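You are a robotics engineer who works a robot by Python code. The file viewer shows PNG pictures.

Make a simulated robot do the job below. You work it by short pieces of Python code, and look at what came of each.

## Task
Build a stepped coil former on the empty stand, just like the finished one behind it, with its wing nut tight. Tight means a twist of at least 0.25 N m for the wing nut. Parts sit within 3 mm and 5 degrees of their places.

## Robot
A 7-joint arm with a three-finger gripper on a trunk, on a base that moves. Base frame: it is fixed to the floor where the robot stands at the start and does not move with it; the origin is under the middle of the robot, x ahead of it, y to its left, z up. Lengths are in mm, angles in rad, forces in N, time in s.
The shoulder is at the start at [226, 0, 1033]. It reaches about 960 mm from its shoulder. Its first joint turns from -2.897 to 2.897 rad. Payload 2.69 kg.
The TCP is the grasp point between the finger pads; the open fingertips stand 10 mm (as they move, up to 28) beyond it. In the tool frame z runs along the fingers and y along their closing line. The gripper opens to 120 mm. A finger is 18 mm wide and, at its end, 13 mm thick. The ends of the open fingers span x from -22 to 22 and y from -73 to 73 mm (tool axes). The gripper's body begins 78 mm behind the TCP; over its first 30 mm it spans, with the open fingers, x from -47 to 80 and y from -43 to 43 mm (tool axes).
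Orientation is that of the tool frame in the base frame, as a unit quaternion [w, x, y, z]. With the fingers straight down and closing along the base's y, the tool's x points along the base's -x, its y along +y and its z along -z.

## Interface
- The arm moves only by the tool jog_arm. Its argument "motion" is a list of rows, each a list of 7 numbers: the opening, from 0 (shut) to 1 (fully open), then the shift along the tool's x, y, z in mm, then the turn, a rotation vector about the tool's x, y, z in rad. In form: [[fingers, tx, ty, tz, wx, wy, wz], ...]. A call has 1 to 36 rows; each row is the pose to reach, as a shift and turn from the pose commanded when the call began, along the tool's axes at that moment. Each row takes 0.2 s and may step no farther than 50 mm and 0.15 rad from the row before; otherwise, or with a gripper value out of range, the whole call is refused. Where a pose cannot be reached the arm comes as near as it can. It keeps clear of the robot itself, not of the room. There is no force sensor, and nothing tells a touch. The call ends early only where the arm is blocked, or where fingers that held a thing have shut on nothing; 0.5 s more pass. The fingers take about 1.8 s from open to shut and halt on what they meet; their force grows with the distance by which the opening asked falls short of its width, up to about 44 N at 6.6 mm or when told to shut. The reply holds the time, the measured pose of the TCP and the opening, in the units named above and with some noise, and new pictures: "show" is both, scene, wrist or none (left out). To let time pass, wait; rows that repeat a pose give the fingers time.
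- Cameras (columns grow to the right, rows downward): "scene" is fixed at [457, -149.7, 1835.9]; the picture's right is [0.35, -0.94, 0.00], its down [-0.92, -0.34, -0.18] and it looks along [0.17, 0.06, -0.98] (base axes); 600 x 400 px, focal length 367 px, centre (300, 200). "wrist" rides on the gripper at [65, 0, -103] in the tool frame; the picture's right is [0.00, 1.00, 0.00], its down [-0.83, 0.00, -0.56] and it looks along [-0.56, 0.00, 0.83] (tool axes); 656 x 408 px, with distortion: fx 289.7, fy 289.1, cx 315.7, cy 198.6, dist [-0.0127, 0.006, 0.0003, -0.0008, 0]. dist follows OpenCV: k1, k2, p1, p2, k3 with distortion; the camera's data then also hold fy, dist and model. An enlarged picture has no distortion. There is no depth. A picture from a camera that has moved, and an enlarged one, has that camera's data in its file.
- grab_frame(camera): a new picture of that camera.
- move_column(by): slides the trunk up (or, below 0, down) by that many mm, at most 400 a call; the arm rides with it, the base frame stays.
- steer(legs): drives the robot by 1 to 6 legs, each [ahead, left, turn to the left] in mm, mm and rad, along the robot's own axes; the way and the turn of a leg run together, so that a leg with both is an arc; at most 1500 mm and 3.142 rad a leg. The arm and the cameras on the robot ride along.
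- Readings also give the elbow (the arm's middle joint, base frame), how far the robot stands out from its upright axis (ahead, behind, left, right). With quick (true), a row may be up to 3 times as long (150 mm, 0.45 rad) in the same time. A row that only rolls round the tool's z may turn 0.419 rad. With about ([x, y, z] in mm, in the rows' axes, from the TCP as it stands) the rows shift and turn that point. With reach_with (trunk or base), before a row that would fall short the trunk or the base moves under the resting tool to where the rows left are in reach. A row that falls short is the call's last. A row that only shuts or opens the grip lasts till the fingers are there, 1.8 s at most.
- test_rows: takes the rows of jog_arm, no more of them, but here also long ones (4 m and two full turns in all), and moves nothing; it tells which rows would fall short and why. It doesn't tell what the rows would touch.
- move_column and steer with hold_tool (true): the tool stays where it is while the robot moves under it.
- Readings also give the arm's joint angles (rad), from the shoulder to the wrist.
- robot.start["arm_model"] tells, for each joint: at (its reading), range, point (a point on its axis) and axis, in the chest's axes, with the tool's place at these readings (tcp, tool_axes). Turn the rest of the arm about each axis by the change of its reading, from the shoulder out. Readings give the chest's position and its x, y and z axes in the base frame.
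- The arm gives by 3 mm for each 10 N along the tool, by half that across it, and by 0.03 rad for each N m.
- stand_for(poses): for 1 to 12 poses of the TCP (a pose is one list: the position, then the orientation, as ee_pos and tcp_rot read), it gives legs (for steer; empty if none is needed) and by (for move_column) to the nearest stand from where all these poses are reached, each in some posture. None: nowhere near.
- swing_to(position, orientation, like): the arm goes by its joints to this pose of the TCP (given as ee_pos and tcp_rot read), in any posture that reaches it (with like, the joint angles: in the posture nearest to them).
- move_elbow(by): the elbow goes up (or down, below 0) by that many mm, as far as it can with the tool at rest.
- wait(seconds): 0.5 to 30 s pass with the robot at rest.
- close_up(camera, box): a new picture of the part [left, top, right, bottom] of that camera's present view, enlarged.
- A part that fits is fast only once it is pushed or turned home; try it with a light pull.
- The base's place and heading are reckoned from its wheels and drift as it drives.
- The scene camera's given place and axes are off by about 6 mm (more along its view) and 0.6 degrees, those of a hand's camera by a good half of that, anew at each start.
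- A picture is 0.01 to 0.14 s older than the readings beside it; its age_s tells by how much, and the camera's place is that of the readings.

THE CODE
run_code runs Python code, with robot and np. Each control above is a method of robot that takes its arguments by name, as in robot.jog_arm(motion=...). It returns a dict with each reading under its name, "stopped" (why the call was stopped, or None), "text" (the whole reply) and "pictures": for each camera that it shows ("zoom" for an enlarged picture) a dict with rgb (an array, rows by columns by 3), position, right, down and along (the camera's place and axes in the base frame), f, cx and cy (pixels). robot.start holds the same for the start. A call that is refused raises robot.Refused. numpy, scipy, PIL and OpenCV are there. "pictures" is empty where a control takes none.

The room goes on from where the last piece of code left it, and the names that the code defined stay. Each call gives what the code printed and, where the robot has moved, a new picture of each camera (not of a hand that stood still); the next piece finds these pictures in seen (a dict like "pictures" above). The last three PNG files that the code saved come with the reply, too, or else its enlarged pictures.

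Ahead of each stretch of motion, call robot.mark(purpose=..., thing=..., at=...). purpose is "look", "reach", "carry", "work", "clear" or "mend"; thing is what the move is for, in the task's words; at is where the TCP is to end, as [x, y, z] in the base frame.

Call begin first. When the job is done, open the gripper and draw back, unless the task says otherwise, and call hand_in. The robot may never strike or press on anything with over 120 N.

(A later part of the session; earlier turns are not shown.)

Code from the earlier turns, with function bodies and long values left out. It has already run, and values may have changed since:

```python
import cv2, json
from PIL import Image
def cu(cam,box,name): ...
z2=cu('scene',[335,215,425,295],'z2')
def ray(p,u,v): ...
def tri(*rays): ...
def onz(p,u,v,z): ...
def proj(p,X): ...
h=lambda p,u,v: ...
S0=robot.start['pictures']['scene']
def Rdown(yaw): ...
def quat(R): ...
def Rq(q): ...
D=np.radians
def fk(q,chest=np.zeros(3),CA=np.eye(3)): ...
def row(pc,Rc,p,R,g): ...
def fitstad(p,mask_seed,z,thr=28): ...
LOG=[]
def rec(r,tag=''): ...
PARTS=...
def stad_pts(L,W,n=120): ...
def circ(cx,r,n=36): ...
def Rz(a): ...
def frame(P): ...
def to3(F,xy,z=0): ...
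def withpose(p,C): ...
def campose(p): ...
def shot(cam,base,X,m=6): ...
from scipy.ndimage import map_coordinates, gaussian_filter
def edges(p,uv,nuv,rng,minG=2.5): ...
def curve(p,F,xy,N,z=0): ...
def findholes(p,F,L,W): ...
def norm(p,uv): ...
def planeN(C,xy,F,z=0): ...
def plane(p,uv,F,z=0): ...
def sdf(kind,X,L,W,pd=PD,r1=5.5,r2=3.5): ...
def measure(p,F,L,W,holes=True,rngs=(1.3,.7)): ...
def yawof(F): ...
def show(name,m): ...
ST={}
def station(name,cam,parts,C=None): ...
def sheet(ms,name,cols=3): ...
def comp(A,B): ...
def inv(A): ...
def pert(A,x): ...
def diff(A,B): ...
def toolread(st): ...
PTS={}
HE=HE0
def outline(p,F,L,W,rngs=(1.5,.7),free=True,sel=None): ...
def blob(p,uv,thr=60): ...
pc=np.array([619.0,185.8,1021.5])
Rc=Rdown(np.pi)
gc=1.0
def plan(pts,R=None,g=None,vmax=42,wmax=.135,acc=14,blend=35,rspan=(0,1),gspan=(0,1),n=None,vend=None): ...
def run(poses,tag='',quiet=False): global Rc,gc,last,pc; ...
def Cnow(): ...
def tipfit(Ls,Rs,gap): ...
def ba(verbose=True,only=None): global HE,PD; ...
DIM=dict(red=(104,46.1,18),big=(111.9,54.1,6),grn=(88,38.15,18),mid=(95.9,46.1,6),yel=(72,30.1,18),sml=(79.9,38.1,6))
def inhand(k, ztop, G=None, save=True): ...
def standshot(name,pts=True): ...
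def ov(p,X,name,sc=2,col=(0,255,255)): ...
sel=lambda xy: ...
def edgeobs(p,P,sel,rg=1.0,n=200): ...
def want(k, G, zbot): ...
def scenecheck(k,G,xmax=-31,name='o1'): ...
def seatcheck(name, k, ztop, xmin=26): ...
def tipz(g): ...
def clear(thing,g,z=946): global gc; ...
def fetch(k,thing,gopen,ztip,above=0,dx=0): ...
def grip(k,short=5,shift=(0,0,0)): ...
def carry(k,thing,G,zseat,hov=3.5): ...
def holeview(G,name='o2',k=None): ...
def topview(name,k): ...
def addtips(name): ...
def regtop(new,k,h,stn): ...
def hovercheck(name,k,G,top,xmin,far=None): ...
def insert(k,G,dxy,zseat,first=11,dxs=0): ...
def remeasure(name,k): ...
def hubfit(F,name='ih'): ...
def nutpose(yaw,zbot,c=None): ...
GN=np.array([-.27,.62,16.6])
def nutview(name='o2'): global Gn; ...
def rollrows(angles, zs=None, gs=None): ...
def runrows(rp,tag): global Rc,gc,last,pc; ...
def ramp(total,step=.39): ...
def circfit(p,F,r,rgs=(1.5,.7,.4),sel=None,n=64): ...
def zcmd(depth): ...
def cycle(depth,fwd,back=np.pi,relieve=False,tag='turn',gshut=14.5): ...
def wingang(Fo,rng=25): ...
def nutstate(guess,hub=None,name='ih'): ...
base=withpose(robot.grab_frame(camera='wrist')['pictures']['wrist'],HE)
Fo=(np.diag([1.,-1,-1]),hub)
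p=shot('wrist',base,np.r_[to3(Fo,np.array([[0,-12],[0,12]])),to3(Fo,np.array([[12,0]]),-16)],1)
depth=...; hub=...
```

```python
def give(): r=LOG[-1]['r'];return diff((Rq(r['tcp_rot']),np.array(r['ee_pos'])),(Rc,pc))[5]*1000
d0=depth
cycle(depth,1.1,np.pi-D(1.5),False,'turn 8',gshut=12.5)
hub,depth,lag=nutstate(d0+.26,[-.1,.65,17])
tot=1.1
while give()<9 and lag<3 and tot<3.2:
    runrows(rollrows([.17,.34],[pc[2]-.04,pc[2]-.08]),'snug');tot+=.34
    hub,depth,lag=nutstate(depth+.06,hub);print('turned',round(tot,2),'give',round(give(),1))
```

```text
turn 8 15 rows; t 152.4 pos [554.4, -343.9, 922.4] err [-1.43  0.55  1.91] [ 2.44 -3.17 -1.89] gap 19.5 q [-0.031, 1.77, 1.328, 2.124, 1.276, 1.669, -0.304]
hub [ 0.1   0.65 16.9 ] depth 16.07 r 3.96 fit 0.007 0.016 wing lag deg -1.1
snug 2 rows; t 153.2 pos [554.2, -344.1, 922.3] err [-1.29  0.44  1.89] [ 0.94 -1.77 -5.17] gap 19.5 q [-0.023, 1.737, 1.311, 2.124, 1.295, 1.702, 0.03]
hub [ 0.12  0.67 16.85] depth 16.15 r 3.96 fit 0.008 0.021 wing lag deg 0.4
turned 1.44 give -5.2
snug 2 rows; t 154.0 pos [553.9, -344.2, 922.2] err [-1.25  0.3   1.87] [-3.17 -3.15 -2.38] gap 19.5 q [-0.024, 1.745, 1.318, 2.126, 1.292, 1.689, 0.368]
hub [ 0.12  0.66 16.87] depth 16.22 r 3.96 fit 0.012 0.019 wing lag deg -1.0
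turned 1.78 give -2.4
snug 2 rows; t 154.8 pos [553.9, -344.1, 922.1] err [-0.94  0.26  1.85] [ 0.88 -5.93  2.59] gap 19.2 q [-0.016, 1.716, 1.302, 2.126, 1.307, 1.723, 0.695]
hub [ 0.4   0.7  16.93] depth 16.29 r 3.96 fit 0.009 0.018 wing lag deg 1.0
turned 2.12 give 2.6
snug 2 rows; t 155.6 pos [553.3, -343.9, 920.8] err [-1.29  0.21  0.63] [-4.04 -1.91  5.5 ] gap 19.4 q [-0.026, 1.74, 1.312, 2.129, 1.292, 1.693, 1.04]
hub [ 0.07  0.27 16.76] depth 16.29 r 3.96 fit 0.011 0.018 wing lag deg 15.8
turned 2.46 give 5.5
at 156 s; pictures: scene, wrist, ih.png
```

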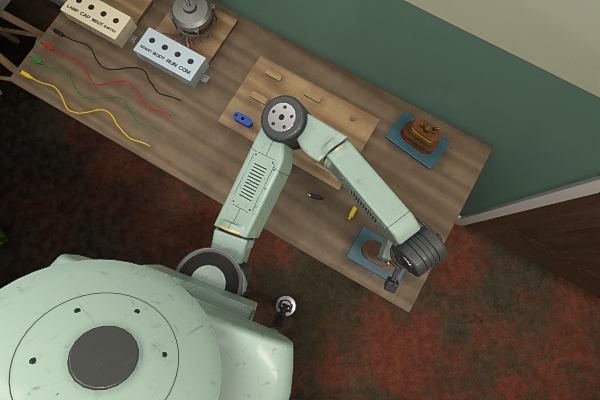

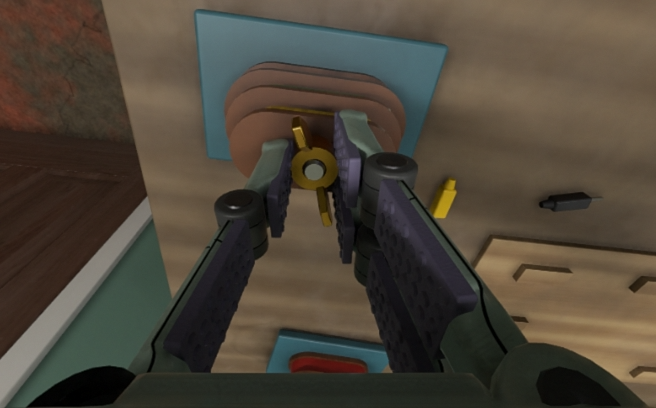

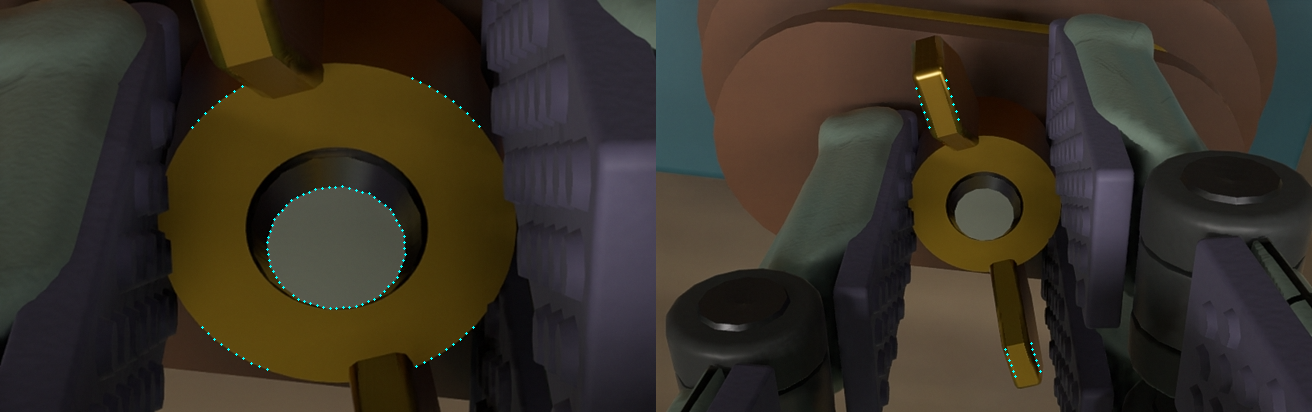

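```python
def nutyaw(lag): r=LOG[-1]['r'];return yawof((Rq(r['tcp_rot']),0))+lag
def standcheck(name='o1'):
    SB=withpose(ST['S']['base'],ST['S']['C']);p=withpose(robot.close_up(camera='scene',box=[335,215,425,295])['pictures']['zoom'],ST['S']['C'])
    a=z2['rgb'].astype(int);b=p['rgb'].astype(int);ma=(a[...,2]-a[...,0]>8);mb=(b[...,2]-b[...,0]>8)
    im=p['rgb'].copy();cs,_=cv2.findContours(ma.astype(np.uint8),cv2.RETR_EXTERNAL,cv2.CHAIN_APPROX_NONE)
    im=cv2.resize(im,None,fx=2,fy=2,interpolation=cv2.INTER_CUBIC)
    for u,v in max(cs,key=len)[::8,0]: cv2.circle(im,(int(2*u+1),int(2*v+1)),1,(255,255,0),-1)
    Image.fromarray(im).save(name+'.png')
print('nut yaw',round(nutyaw(lag),1))
runrows(rollrows([.06,.12]),'tighten')
hub,depth,lag=nutstate(depth,hub);print('give',round(give(),1),'nut yaw',round(nutyaw(lag),1))
standcheck()
```

```text
nut yaw 193.5
tighten 2 rows; t 156.9 pos [552.8, -343.6, 920.7] err [-1.73  0.41  0.53] [-2.49 -5.81  9.35] gap 19.4 q [-0.023, 1.73, 1.307, 2.129, 1.299, 1.705, 1.152]
hub [-0.4   0.04 16.82] depth 16.31 r 3.96 fit 0.011 0.02 wing lag deg 19.7
give 9.3 nut yaw 190.8
at 157 s; pictures: scene, wrist, ih.png, o1.png
```

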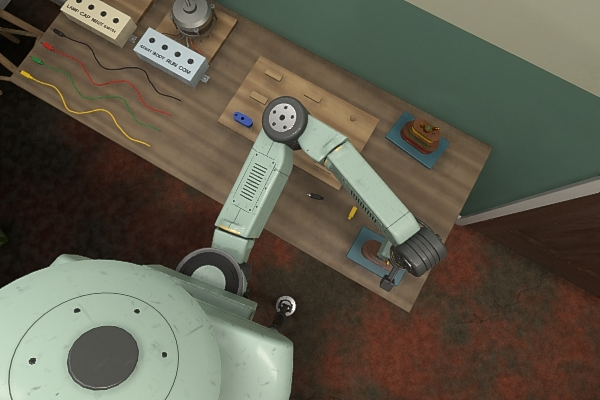

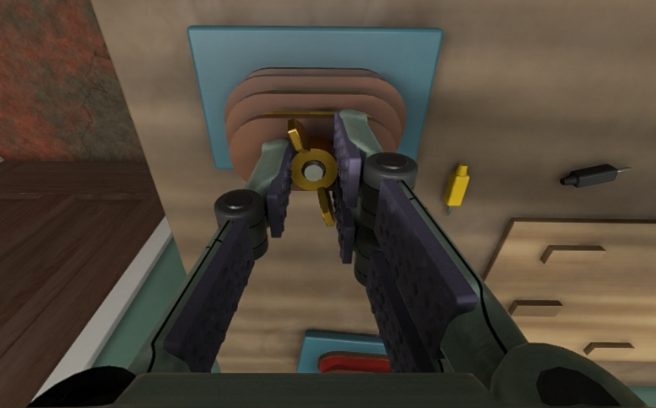

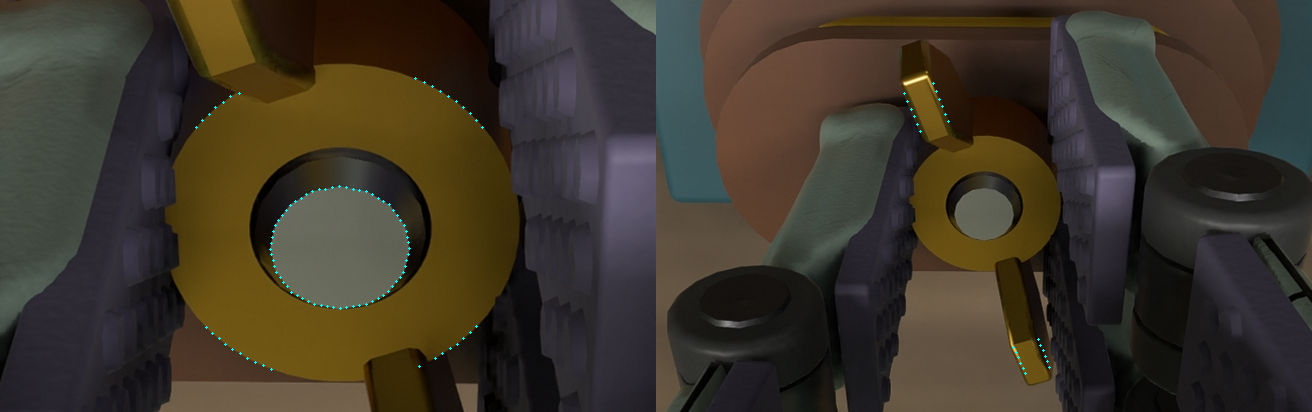

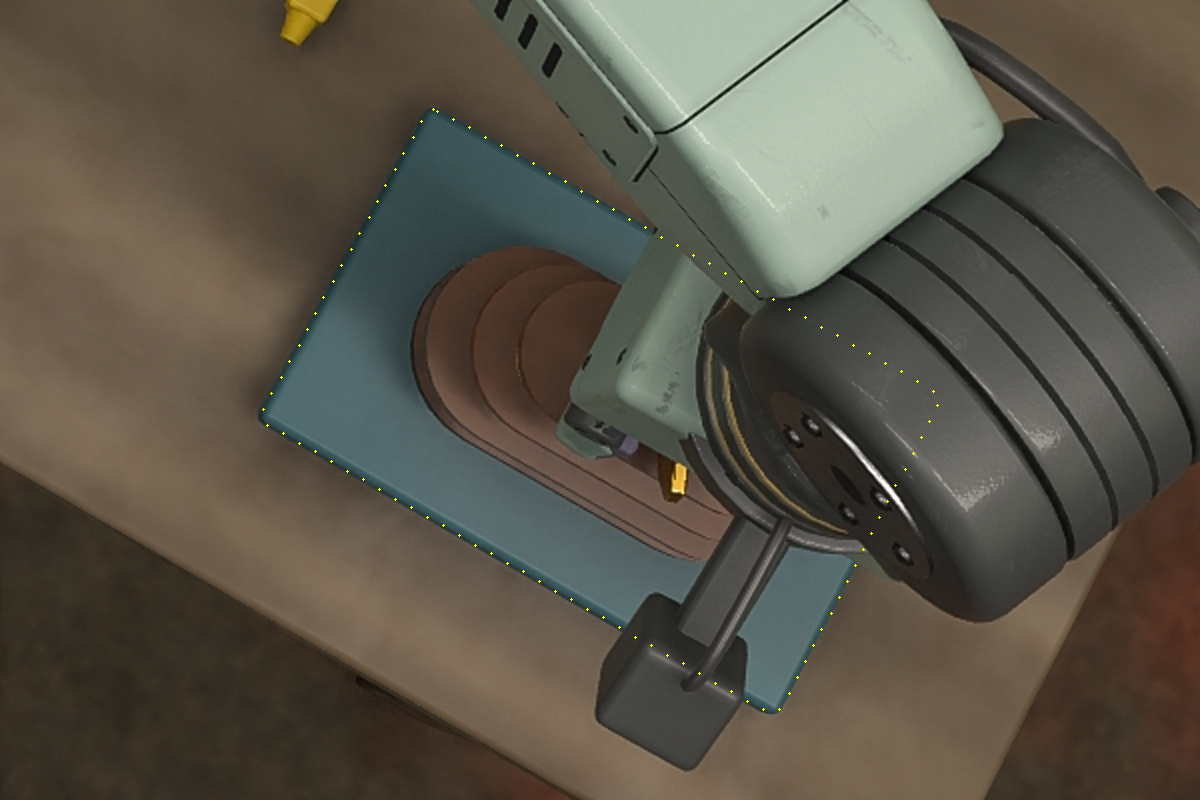

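```python
for i in range(3):
    runrows(rollrows([.035,.07]),'tighten')
    hub,depth,lag=nutstate(depth,hub);print('give',round(give(),1),'nut yaw',round(nutyaw(lag),1))
    if give()>=16.5: break
standcheck()
```

```text
tighten 2 rows; t 157.6 pos [552.8, -343.5, 920.7] err [-1.7   0.45  0.53] [-2.22 -1.75 13.08] gap 19.4 q [-0.021, 1.724, 1.304, 2.129, 1.302, 1.71, 1.213]
hub [-0.44  0.03 16.82] depth 16.33 r 3.96 fit 0.013 0.019 wing lag deg 20.0
give 13.1 nut yaw 187.3
tighten 2 rows; t 158.2 pos [553.0, -343.5, 921.3] err [-1.47  0.38  1.13] [-2.58 -3.65 18.59] gap 19.4 q [-0.019, 1.717, 1.3, 2.131, 1.306, 1.717, 1.276]
hub [-0.54 -0.01 16.84] depth 16.35 r 3.96 fit 0.01 0.019 wing lag deg 19.3
give 18.6 nut yaw 182.9
at 158 s; pictures: scene, wrist, ih.png, o1.png
```

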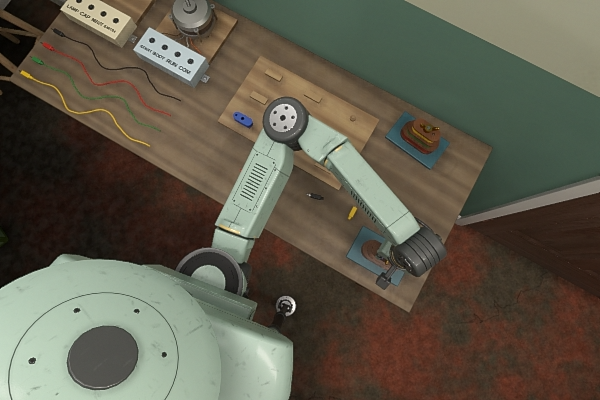

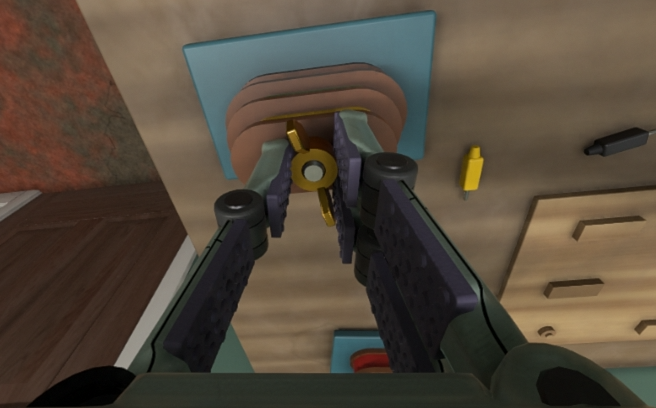

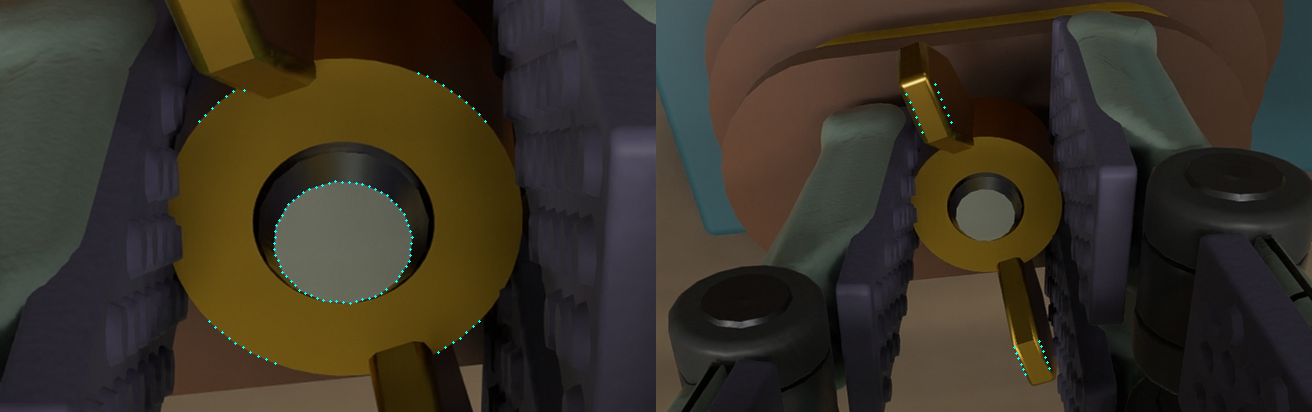

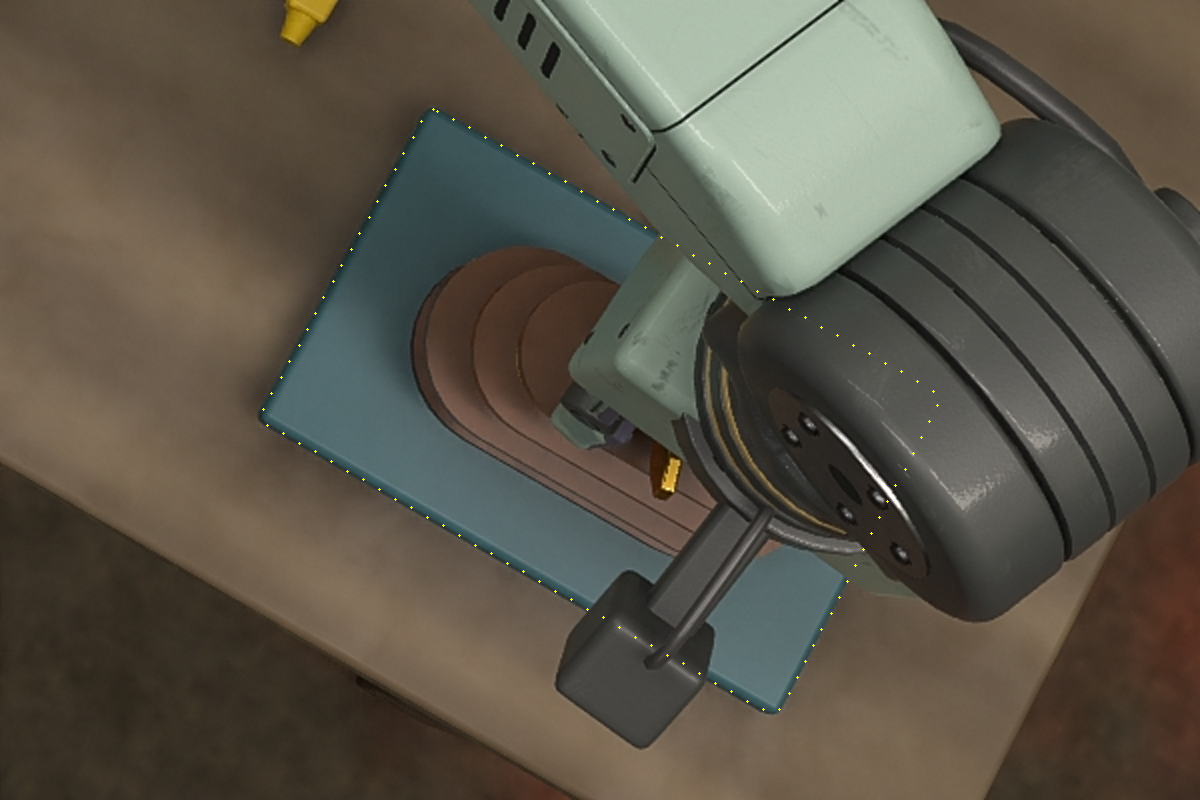

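```python
tgt=[515,-335,1005]
robot.mark(purpose='clear',thing='wing nut',at=tgt)
gc=50/120
run([(pc,Rc,gc)]+plan([[pc[0],pc[1],972],tgt],g=1.0,vmax=26,acc=10,blend=20),'clear')
st=station('W30','wrist',[],Cnow());base=withpose(st['base'],st['C']);Fb=frame(PARTS['bas'])
p=shot('wrist',base,np.r_[to3(Fb,stad_pts(125,66,24)[0],-6),to3(Fb,circ(0,30,12)[0],100)],3)
ov(p,np.r_[to3(Fb,stad_pts(*DIM['sml'][:2],50)[0],72),to3(Fb,stad_pts(*DIM['mid'][:2],50)[0],48)[:14],to3(Fb,stad_pts(*DIM['big'][:2],50)[0],24)[:14]],'o2')
standcheck()
a=S0['rgb'];b=robot.grab_frame(camera='scene')['pictures']['scene']['rgb']
Image.fromarray(np.hstack([a,b])).save('o3.png')
SB=withpose(ST['S']['base'],ST['S']['C']);P=PARTS['blu']
m=measure(shot('scene',SB,to3(frame(P),stad_pts(72,36,24)[0]),3),frame(P),P[4],P[5]);show('blue now',m);print(P[:3],np.degrees(P[3]))
```

```text
clear 8 rows; t 160.6 pos [514.3, -336.3, 1005.0] err [-0.7 -1.3  0. ] [-0.91 -5.93  2.48] gap 119.8 ('q', [0.005, 1.901, 1.154, 2.094, 1.075, 1.744, 1.232], 'chest', [263.2, -0.1, 1032.3])
blue now (array([783.37, 150.21, 832.28]), np.float64(80.13), array([59.95, 24.1 , 21.  ,  5.3 ,  3.39]), np.float64(0.034), 184)
[np.float64(783.3695233899718), np.float64(150.18157954284243), np.float64(832.2755043048679)] 80.08940377561316
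at 161 s; pictures: scene, wrist, o2.png, o1.png, o3.png
```

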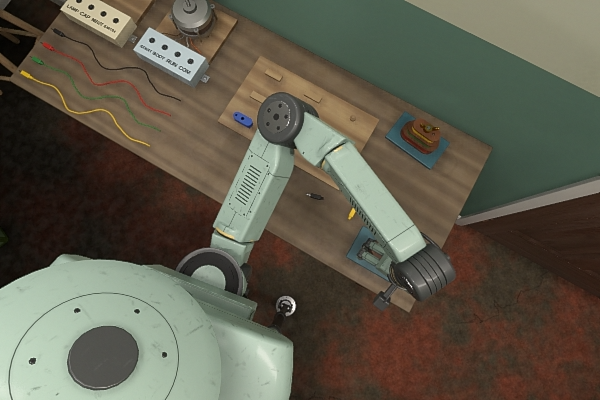

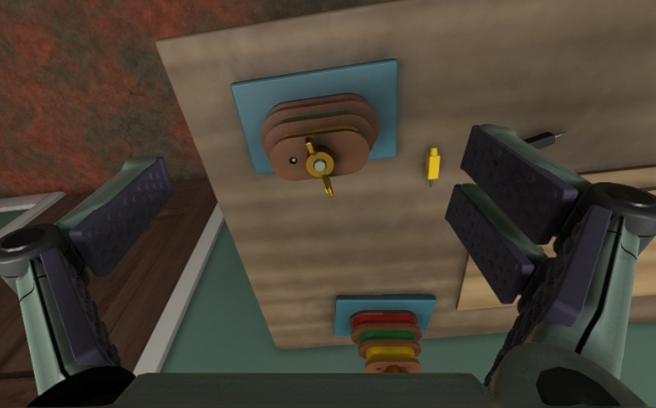

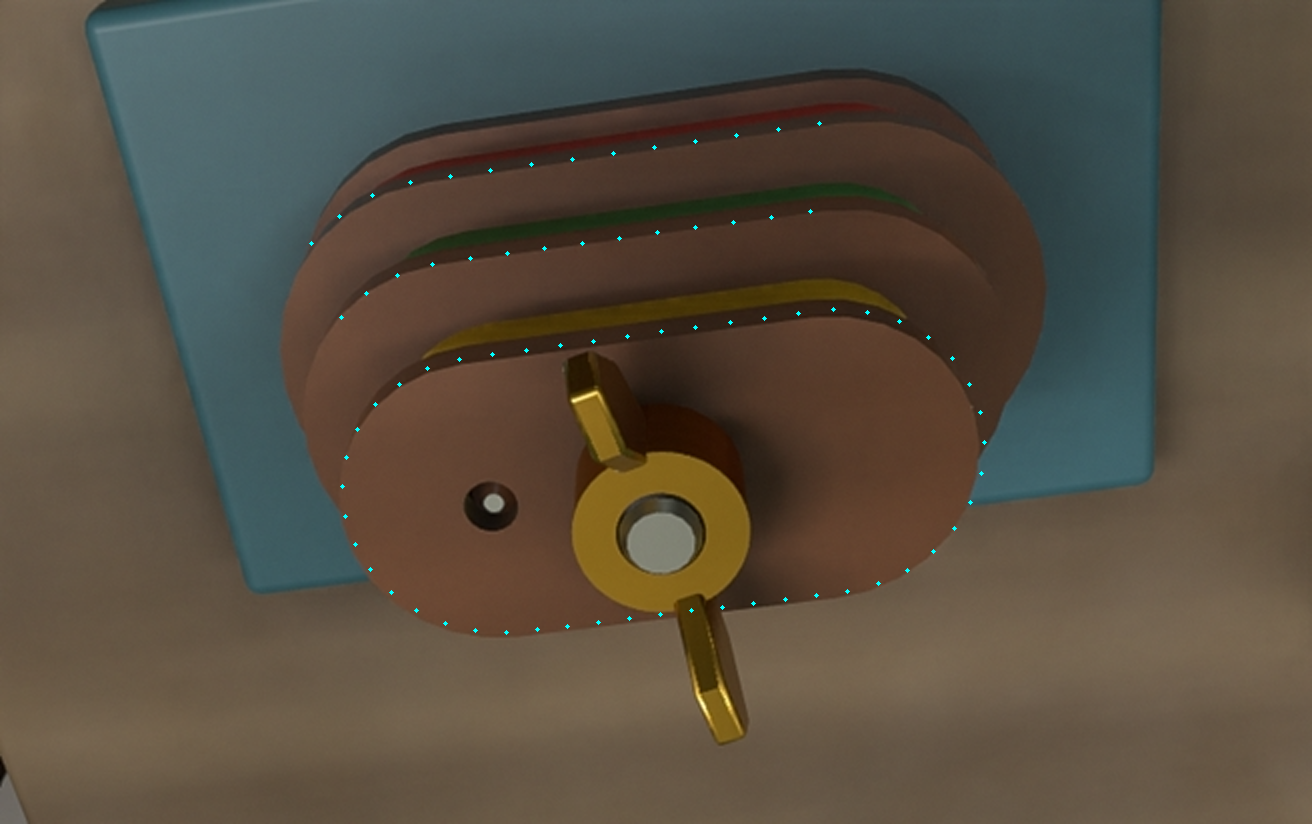

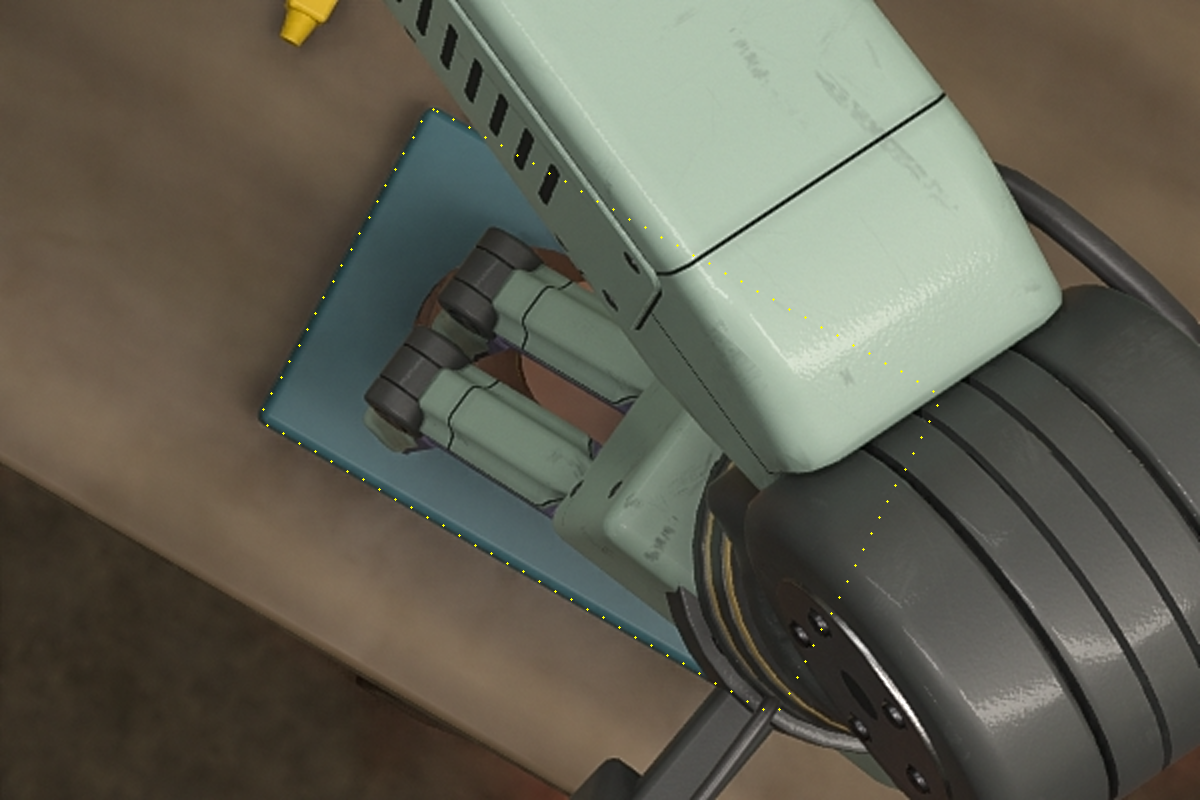

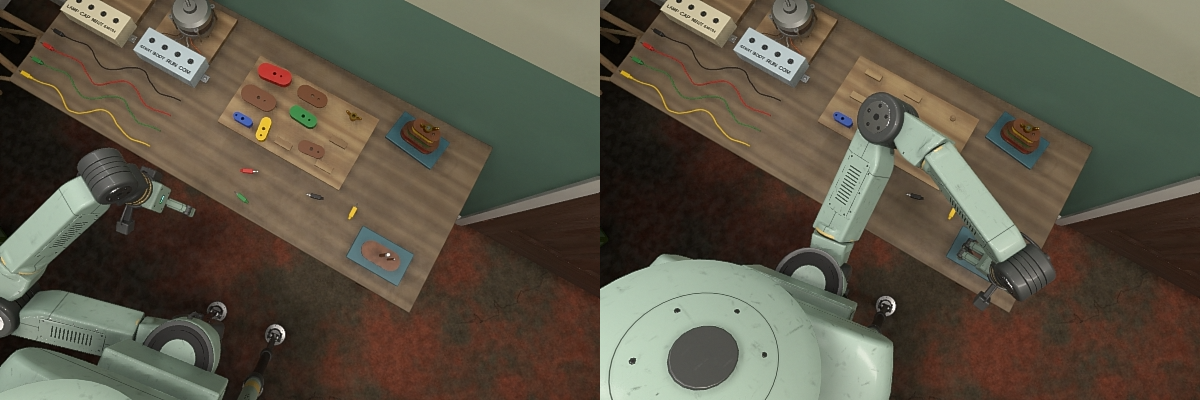

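Request:
hand_in()

```text
Handed in.
```

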